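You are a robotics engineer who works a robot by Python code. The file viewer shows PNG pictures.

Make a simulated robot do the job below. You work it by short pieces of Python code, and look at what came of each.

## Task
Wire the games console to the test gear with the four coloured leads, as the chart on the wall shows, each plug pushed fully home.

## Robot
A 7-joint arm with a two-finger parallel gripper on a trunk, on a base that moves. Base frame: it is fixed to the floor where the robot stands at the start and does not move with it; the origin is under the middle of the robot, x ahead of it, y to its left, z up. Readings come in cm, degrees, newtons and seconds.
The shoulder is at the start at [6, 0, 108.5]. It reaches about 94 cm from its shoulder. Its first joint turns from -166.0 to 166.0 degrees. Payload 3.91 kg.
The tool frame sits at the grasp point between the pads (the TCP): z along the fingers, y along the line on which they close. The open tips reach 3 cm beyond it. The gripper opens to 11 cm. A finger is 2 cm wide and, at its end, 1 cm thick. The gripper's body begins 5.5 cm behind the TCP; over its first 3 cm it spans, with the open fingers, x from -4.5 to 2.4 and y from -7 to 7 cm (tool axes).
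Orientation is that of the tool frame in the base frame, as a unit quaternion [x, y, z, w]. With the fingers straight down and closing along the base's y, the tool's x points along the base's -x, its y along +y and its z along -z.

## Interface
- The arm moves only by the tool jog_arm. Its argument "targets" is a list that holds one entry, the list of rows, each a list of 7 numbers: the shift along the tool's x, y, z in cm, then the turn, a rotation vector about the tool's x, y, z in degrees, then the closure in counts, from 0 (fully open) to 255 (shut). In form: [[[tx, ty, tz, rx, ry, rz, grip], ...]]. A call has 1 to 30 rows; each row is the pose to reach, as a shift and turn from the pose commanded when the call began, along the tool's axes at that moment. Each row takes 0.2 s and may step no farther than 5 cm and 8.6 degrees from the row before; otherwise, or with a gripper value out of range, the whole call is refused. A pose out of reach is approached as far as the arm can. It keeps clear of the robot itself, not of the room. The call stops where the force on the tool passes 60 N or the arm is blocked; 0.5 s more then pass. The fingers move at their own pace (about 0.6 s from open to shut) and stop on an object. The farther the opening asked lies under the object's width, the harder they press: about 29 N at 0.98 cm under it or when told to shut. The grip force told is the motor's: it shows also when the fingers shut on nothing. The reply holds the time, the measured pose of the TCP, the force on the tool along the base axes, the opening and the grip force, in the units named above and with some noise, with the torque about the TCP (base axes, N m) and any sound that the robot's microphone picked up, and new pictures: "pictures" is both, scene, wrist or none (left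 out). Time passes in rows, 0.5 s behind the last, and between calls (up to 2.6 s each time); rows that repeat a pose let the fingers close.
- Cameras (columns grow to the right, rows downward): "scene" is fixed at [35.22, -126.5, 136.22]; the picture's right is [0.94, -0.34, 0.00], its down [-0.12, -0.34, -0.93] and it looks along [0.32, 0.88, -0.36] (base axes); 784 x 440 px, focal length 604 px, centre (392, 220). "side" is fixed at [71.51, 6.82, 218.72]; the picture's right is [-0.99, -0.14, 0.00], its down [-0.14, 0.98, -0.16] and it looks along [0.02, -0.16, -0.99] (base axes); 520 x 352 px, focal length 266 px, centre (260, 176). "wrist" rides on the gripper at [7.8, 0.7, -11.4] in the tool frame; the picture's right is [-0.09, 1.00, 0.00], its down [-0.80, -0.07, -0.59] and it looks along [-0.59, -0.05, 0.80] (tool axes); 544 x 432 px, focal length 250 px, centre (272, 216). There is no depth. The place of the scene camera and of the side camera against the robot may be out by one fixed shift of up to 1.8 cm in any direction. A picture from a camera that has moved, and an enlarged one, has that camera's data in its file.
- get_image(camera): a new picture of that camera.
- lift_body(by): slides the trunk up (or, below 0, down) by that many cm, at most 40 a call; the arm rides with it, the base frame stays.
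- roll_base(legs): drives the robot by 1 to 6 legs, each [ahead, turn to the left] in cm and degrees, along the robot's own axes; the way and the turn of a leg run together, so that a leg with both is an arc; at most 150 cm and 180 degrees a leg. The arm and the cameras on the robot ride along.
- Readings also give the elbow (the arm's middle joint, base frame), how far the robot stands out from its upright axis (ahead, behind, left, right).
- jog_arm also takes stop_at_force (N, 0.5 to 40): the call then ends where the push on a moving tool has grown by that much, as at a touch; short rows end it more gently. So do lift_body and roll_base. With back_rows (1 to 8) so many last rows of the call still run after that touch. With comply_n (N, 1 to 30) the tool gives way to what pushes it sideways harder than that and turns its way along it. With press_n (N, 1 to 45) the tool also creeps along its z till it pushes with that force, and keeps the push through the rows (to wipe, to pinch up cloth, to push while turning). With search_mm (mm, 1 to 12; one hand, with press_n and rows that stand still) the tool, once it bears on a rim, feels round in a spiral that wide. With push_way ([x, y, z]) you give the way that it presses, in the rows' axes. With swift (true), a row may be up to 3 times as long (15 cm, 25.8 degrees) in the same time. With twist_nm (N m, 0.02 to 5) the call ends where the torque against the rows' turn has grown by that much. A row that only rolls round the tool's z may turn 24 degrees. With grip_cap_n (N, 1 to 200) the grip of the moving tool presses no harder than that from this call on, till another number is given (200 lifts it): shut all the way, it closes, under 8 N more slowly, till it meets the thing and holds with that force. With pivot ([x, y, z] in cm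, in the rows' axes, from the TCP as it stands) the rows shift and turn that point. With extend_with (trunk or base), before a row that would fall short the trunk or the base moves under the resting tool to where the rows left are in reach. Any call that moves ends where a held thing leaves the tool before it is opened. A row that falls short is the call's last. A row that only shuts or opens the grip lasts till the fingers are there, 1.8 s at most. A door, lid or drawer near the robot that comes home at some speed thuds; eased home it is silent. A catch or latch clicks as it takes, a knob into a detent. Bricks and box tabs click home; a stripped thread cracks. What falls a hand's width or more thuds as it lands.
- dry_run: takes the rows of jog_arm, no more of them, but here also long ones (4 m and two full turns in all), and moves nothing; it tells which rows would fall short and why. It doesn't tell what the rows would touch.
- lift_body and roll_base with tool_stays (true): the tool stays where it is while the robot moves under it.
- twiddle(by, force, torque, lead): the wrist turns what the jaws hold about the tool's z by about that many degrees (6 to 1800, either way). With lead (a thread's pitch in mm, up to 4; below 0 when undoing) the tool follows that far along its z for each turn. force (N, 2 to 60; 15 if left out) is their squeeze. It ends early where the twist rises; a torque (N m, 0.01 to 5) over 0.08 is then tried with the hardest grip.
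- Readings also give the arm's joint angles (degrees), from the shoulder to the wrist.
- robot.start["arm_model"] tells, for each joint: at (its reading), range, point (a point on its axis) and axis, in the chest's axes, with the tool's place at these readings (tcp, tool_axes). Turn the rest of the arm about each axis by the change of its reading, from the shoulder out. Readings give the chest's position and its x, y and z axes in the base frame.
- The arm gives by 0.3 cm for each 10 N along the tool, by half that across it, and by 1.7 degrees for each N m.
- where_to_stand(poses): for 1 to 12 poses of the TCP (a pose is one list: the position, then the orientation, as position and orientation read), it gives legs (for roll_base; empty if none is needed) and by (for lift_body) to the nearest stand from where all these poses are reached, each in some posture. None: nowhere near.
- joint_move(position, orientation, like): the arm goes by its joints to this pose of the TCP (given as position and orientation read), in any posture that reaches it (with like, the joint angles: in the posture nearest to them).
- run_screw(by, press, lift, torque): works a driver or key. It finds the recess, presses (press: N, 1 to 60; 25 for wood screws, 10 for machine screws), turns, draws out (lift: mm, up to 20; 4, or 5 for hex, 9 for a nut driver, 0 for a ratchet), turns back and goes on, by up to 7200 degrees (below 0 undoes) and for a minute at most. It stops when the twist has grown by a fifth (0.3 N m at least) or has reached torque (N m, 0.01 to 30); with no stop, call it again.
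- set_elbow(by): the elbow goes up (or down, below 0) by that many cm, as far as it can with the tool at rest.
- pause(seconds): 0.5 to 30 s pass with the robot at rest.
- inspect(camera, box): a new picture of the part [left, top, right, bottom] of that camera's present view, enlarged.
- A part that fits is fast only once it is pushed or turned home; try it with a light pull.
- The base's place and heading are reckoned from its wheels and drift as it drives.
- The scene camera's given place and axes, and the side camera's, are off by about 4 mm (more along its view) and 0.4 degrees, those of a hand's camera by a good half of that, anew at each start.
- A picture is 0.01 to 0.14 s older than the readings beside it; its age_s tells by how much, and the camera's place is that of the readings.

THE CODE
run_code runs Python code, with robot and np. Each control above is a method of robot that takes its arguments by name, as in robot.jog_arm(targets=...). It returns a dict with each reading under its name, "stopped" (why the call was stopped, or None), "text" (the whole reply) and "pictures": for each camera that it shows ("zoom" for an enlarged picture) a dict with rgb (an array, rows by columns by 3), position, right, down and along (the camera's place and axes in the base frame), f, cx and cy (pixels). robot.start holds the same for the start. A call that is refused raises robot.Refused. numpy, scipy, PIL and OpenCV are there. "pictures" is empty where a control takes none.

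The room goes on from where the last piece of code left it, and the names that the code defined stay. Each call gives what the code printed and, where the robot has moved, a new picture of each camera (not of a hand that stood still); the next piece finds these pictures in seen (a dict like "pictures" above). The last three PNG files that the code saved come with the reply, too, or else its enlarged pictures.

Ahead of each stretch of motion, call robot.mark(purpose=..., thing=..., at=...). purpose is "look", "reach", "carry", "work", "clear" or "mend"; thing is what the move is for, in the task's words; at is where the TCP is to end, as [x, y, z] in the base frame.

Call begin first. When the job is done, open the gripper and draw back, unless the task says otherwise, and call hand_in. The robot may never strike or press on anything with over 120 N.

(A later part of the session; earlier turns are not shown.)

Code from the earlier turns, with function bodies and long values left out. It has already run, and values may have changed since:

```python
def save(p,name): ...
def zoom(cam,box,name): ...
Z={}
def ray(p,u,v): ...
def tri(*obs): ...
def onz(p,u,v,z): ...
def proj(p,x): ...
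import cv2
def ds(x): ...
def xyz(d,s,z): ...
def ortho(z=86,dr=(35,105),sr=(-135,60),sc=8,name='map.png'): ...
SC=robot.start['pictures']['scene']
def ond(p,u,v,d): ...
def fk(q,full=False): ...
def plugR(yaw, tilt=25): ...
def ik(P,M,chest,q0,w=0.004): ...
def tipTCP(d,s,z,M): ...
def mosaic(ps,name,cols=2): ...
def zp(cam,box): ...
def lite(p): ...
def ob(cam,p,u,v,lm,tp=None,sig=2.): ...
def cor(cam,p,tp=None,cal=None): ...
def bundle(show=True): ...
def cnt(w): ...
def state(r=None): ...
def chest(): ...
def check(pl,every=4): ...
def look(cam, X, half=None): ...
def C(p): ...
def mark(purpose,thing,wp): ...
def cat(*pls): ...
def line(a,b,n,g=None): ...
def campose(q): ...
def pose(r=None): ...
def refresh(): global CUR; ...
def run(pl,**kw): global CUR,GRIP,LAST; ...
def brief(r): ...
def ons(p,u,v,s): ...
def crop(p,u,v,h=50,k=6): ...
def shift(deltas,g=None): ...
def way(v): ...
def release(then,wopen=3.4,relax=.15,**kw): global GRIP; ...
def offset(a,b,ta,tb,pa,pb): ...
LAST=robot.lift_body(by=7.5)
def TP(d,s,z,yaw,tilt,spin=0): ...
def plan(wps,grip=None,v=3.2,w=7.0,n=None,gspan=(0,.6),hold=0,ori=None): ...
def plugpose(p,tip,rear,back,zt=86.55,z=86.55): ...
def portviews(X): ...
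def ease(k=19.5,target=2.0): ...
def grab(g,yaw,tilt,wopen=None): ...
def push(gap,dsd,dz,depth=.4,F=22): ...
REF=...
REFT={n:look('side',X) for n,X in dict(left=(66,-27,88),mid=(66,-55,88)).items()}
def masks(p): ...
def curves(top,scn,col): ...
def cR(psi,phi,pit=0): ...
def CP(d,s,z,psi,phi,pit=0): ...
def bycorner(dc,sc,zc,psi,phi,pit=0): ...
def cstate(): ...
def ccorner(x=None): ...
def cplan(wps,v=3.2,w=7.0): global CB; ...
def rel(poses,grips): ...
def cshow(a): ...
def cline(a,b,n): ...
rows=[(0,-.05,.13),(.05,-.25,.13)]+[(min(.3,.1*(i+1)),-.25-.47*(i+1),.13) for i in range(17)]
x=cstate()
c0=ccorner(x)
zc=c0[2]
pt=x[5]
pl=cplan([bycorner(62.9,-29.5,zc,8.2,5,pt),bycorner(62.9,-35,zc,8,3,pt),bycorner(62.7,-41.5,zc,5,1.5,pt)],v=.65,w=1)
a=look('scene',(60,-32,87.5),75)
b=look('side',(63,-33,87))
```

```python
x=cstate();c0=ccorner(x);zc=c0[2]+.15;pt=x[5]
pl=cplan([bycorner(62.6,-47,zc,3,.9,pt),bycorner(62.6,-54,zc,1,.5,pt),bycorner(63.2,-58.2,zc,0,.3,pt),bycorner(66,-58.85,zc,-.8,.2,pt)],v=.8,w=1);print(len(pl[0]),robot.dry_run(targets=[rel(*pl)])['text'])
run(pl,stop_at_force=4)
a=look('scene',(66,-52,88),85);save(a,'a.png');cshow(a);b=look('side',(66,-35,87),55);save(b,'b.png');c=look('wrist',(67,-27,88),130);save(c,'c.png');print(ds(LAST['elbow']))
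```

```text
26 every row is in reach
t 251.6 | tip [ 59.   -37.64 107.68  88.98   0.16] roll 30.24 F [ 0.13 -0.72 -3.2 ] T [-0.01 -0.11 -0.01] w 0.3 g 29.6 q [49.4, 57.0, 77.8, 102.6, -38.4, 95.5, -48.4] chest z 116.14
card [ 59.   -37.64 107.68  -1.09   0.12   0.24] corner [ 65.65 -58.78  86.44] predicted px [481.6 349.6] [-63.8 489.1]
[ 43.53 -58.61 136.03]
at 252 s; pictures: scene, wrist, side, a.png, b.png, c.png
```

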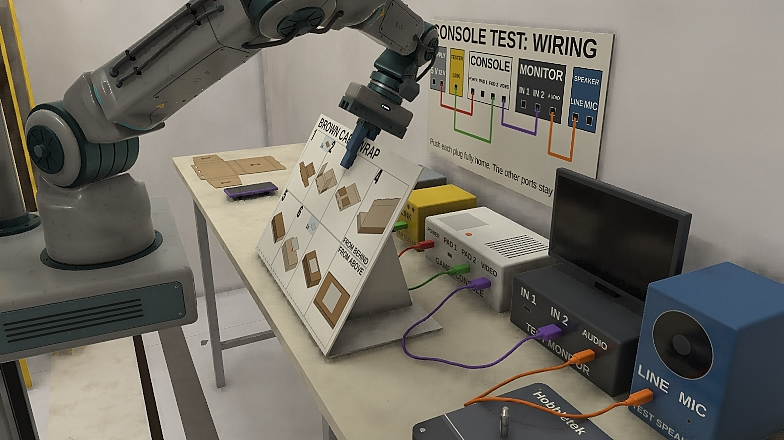

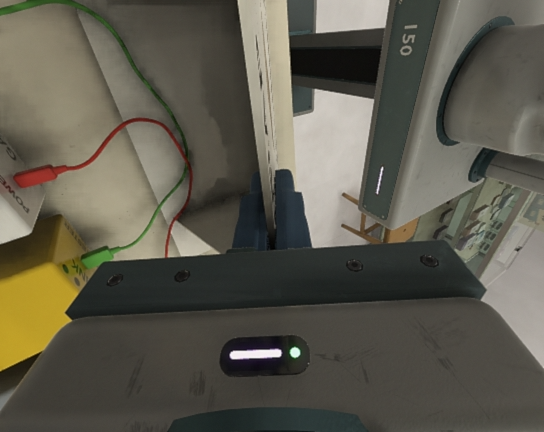

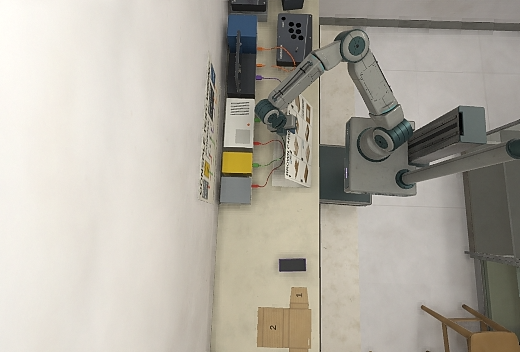

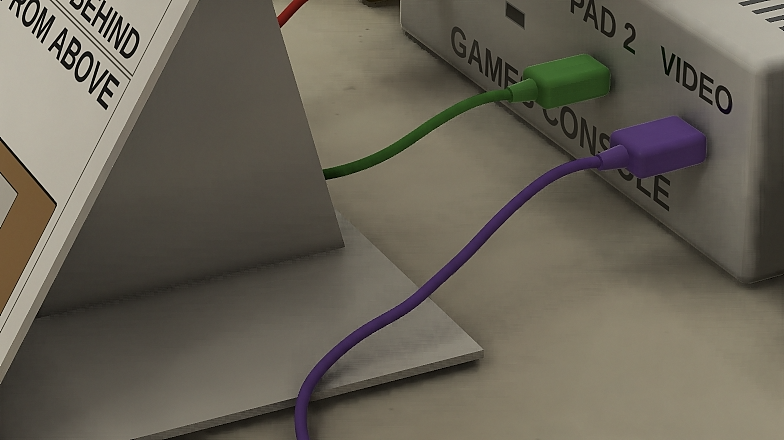

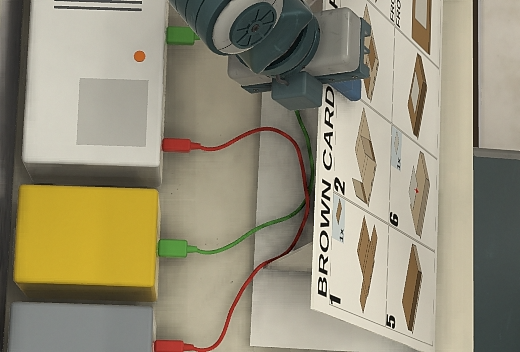

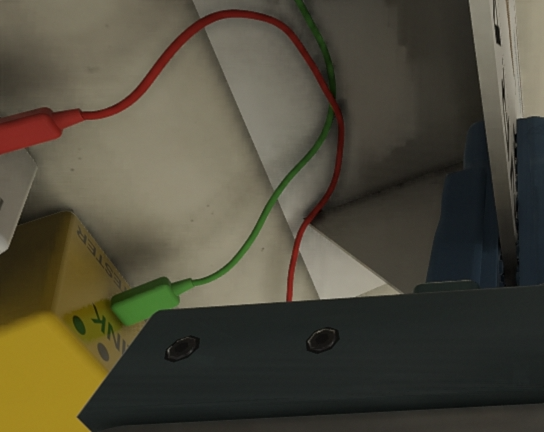

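```python
run(shift([(.35*(i+1),-.1*min(1,i/5),-.2*min(1,i/5)) for i in range(18)]),stop_at_force=4)
a=look('scene',(66,-56,88),95);save(a,'a.png');cshow(a);b=look('side',(66,-28,87));save(b,'b.png');c=look('wrist',(70,-29,88),130);save(c,'c.png')
```

```text
t 255.6 | tip [ 65.32 -37.9  107.38  89.07   0.26] roll 30.08 F [ 0.17  0.69 -3.1 ] T [-0.02 -0.08  0.  ] w 0.3 g 29.2 q [41.5, 60.9, 74.0, 88.5, -41.1, 100.8, -52.3] chest z 116.12
card [ 65.32 -37.9  107.38  -1.04   0.19   0.08] corner [ 72.06 -59.01  86.12] predicted px [567.1 261.4] [107.8 381.2]
at 256 s; pictures: scene, wrist, side, a.png, b.png, c.png
```

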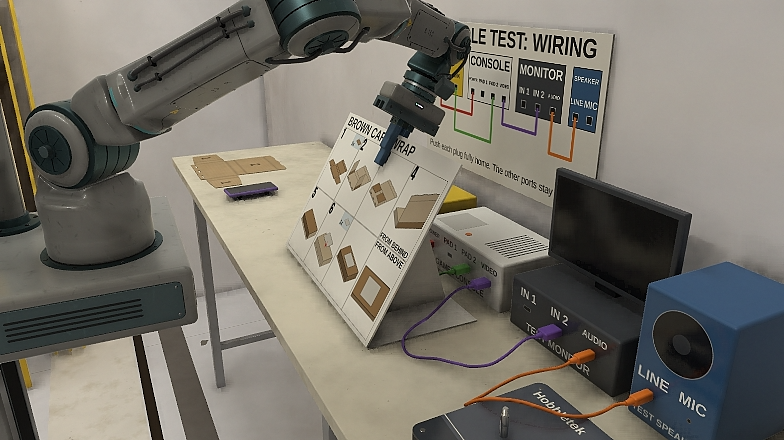

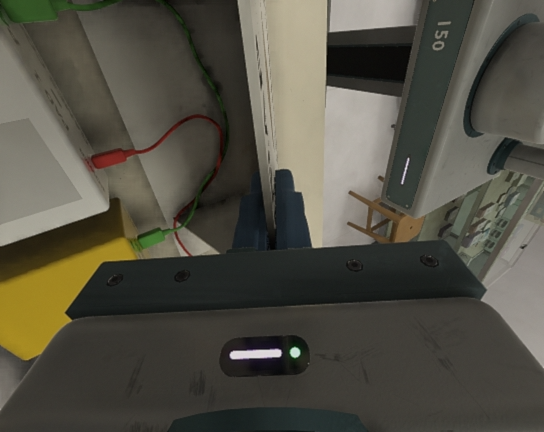

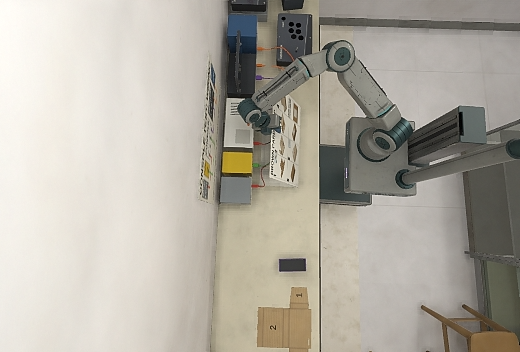

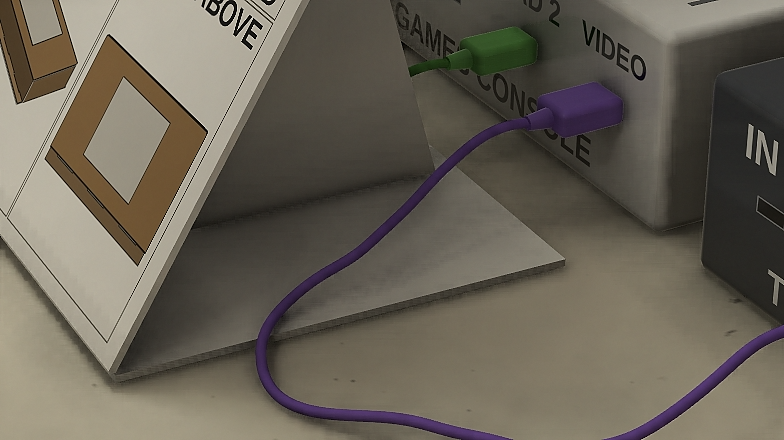

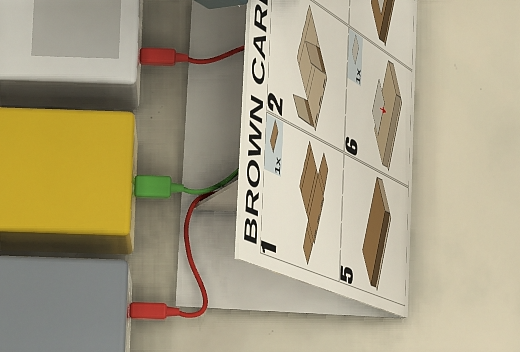

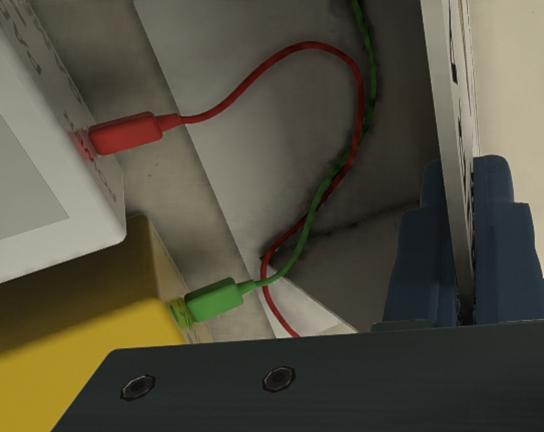

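```python
run(shift([(0,0,-.08*(i+1)) for i in range(7)]),stop_at_force=3.5)
a=look('scene',(66,-56,88),95);b=look('side',(66,-28,87));save(a,'a.png');save(b,'b.png')
def dis(p0,cam,uv0,p1,uv1,z): 
    v=ds(onz(C(p1),*uv1,z)-onz(cor(cam,p0),*uv0,z));return v[:2],round(float(np.hypot(*v[:2])),2)
print('front left',dis(Z['g'],'side',(343,315),b,(407,317),86.3),'back left',dis(Z['g'],'side',(110,304),b,(176,305),86.3),'back right',dis(Z['a'],'scene',(447,326),a,(565,260),86.2),'front right',dis(Z['i'],'scene',(440,155),a,(111,373),86.3))
```

```text
t 257.3 | tip [ 65.31 -37.74 107.21  89.11   0.08] roll 30.05 F [-0.09  0.11 -1.  ] T [-0.1  -0.14  0.02] w 0.3 g 29.5 q [41.4, 60.9, 73.8, 88.7, -41.3, 100.5, -52.3] chest z 116.12
    stopped in row 6: the force on the tool changed by as much as was asked; the commanded pose now lies on the row's line, as far along as the tool got
front left (array([-3.23,  2.45]), 4.05) back left (array([-3.19,  2.36]), 3.97) back right (array([-3.04,  2.62]), 4.01) front right (array([-3.06,  2.63]), 4.03)
at 257 s; pictures: scene, wrist, side, a.png, b.png
```

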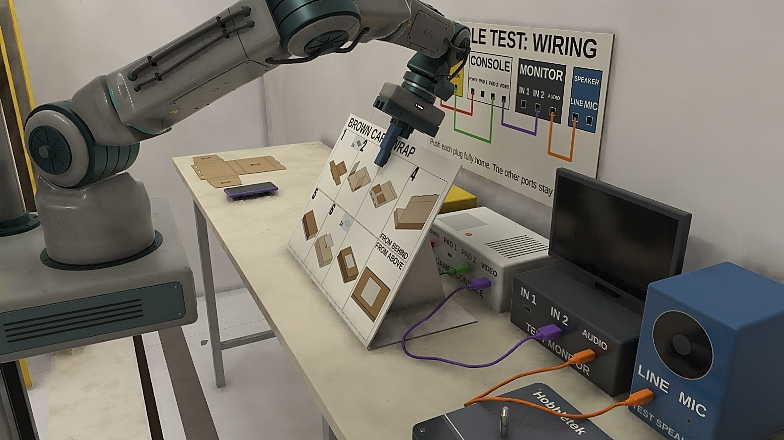

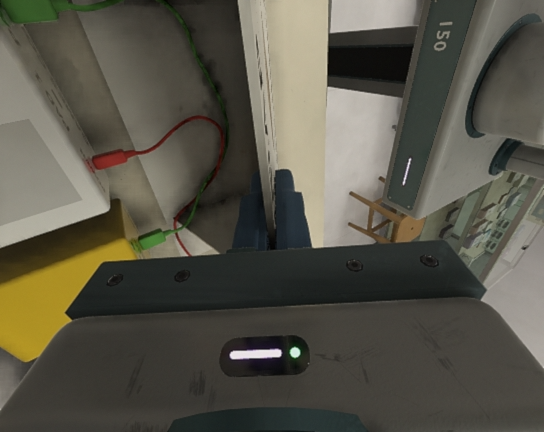

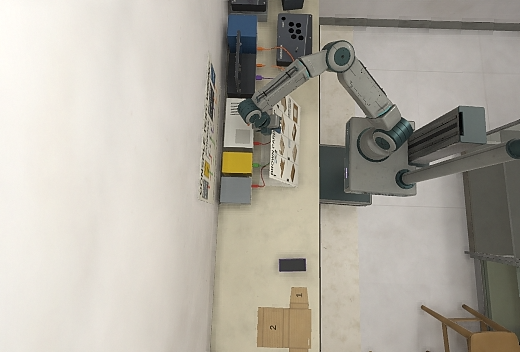

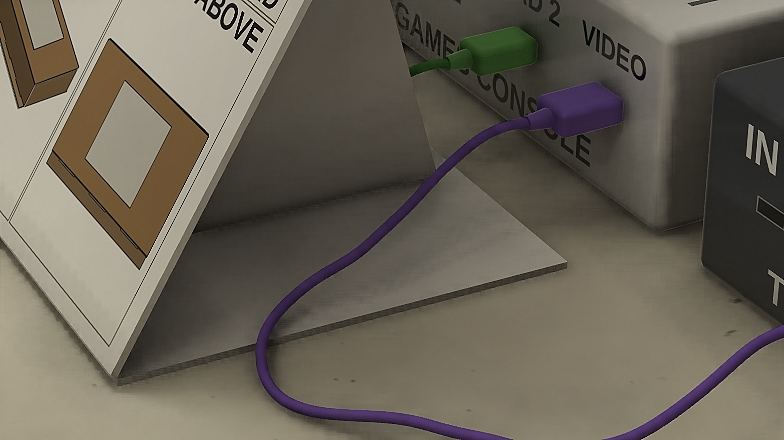

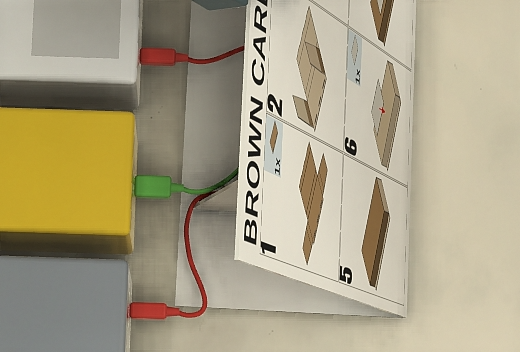

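```python
endp=(50,-38,124,-1,0,-90)
mark('clear','standing card',endp)
g=cnt(5);p1=shift([(0,0,0)]*2,g);GRIP=g
pl=cat(p1,plan([(68.6,-37.8,114,-1,-23,-90),(64,-37.8,120.5,-1,-12,-90),endp],v=2.8,ori=(-1,-30,-90),grip=0,gspan=(.3,.8)))
t=robot.dry_run(targets=[rel(*pl)])['text'];print(t);assert t.startswith('every');run(pl)
NOW={n:look('scene',X) for n,X in dict(mid=(74,-48,90.3),right=(74,-78,90.3),spk=(75.5,-88,90.8)).items()}
NOWT={n:look('side',X) for n,X in dict(left=(66,-27,88),mid=(66,-55,88)).items()}
mosaic([crop(D[k],u,v,30,5) for D in(REFT,NOWT) for k,u,v in(('left',152,302),('left',156,178),('left',161,47),('mid',156,229),('mid',159,161))],'a.png',5)
mosaic([crop(D[k],u,v,90,2) for D in(REF,NOW) for k,u,v in(('mid',440,230),('mid',555,312),('right',255,85),('right',460,228),('spk',395,262))],'b.png',5)
mosaic([look('side',(66,-28,87)),NOWT['mid']],'c.png')
```

```text
every row is in reach
t 261.3 | tip [ 49.98 -37.94 123.97  88.99   0.05] roll -0.01 F [-0.65  0.47  0.2 ] T [ 0.01  0.01 -0.01] w 11.0 g 0.0 q [90.1, 43.2, 124.9, 120.3, -34.2, 88.4, -46.4] chest z 116.14
at 261 s; pictures: scene, wrist, side, a.png, b.png, c.png
```

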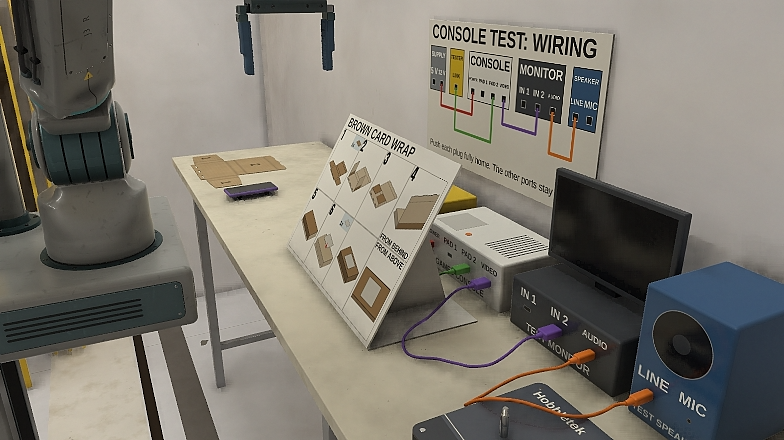

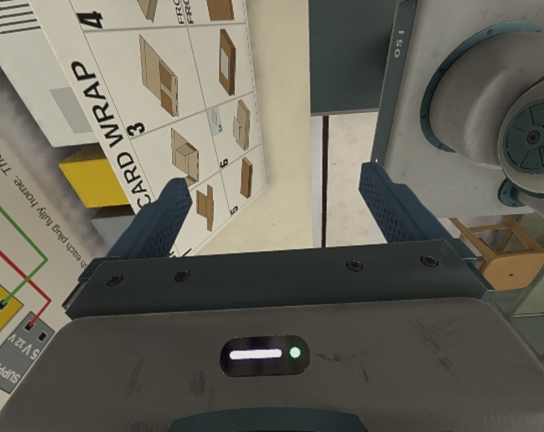

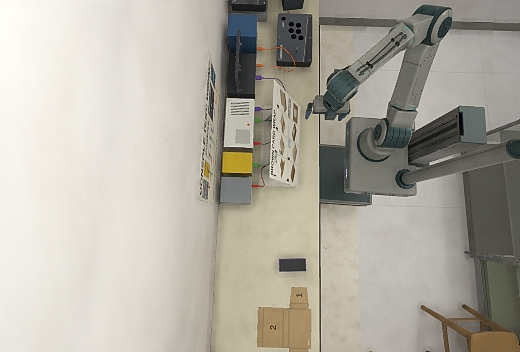

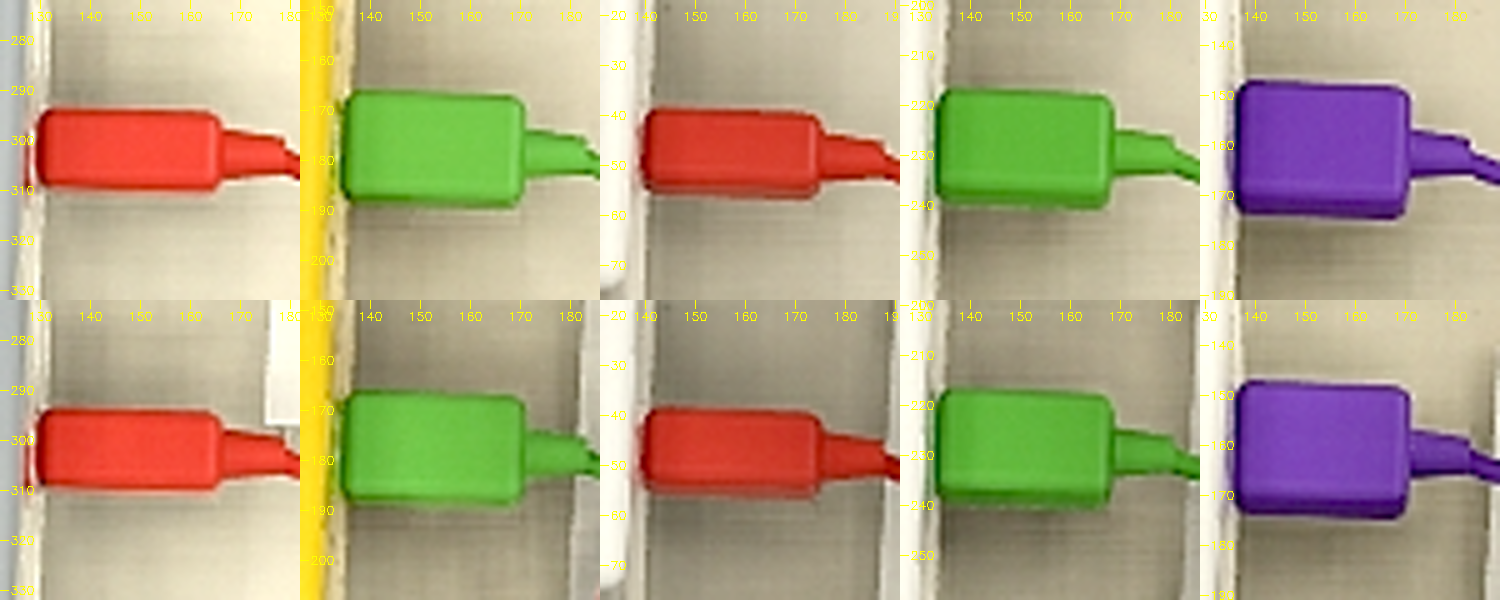

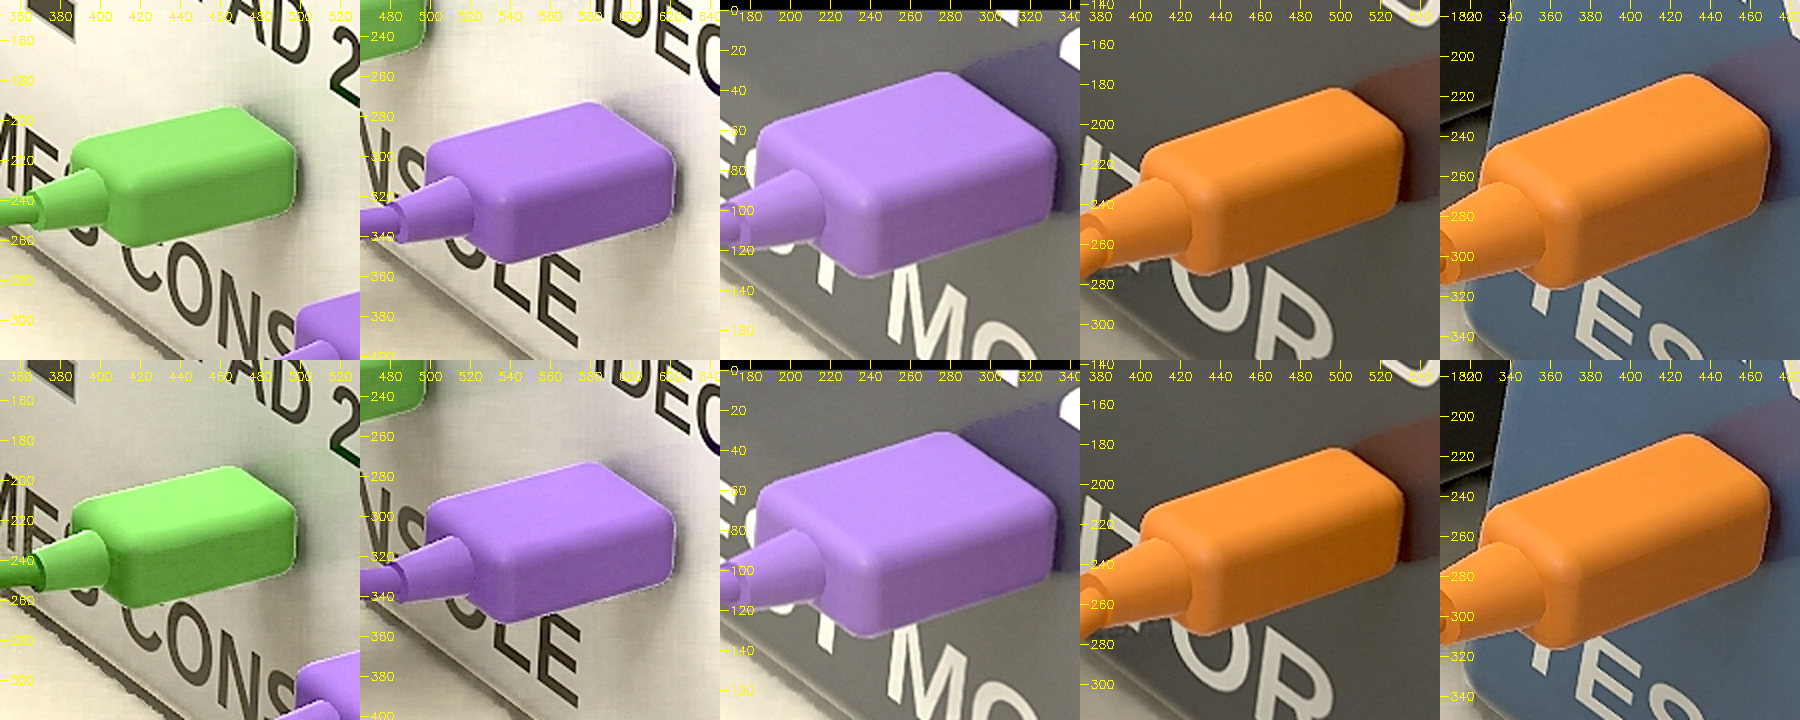

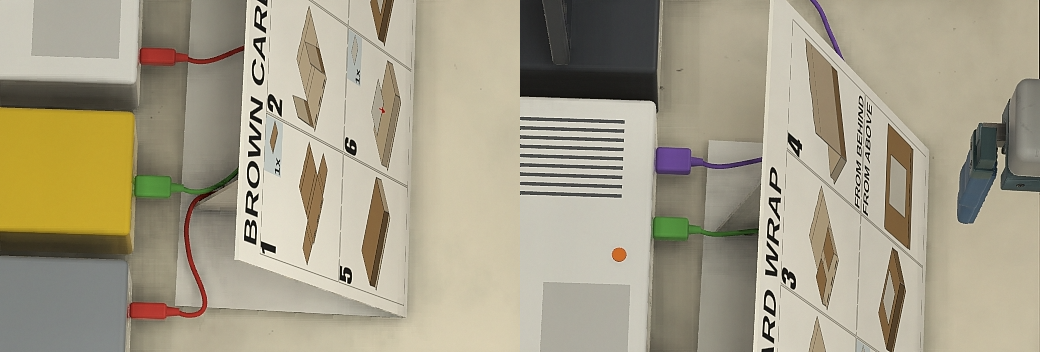

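```python
def overlay(p0,p1):
    g0=cv2.cvtColor(np.asarray(p0['rgb']).astype('uint8'),cv2.COLOR_RGB2GRAY);g1=cv2.cvtColor(np.asarray(p1['rgb']).astype('uint8'),cv2.COLOR_RGB2GRAY);return np.dstack([g0,g1,g1])
mosaic([overlay(SC,seen['scene']),overlay(Z['e'],zp('scene',[220,140,350,225])),overlay(Z['b'],zp('scene',[500,250,740,440])),overlay(Z['g'],zp('side',[235,130,321,188]))],'a.png')
```

```text
at 261 s; pictures: a.png
```

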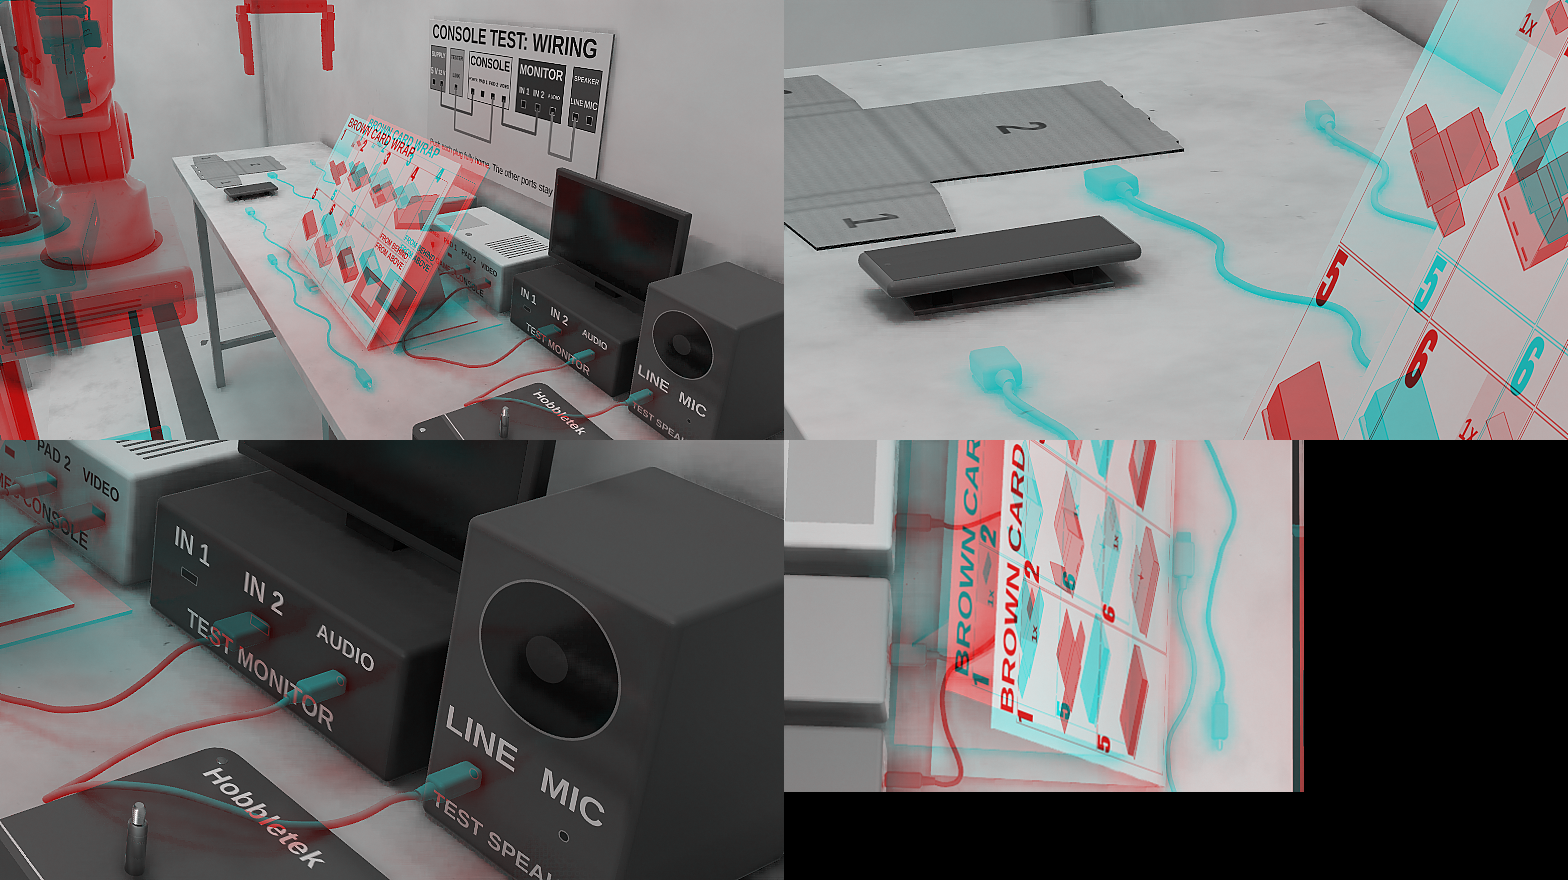

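Request:
hand_in()

```text
Handed in.
```

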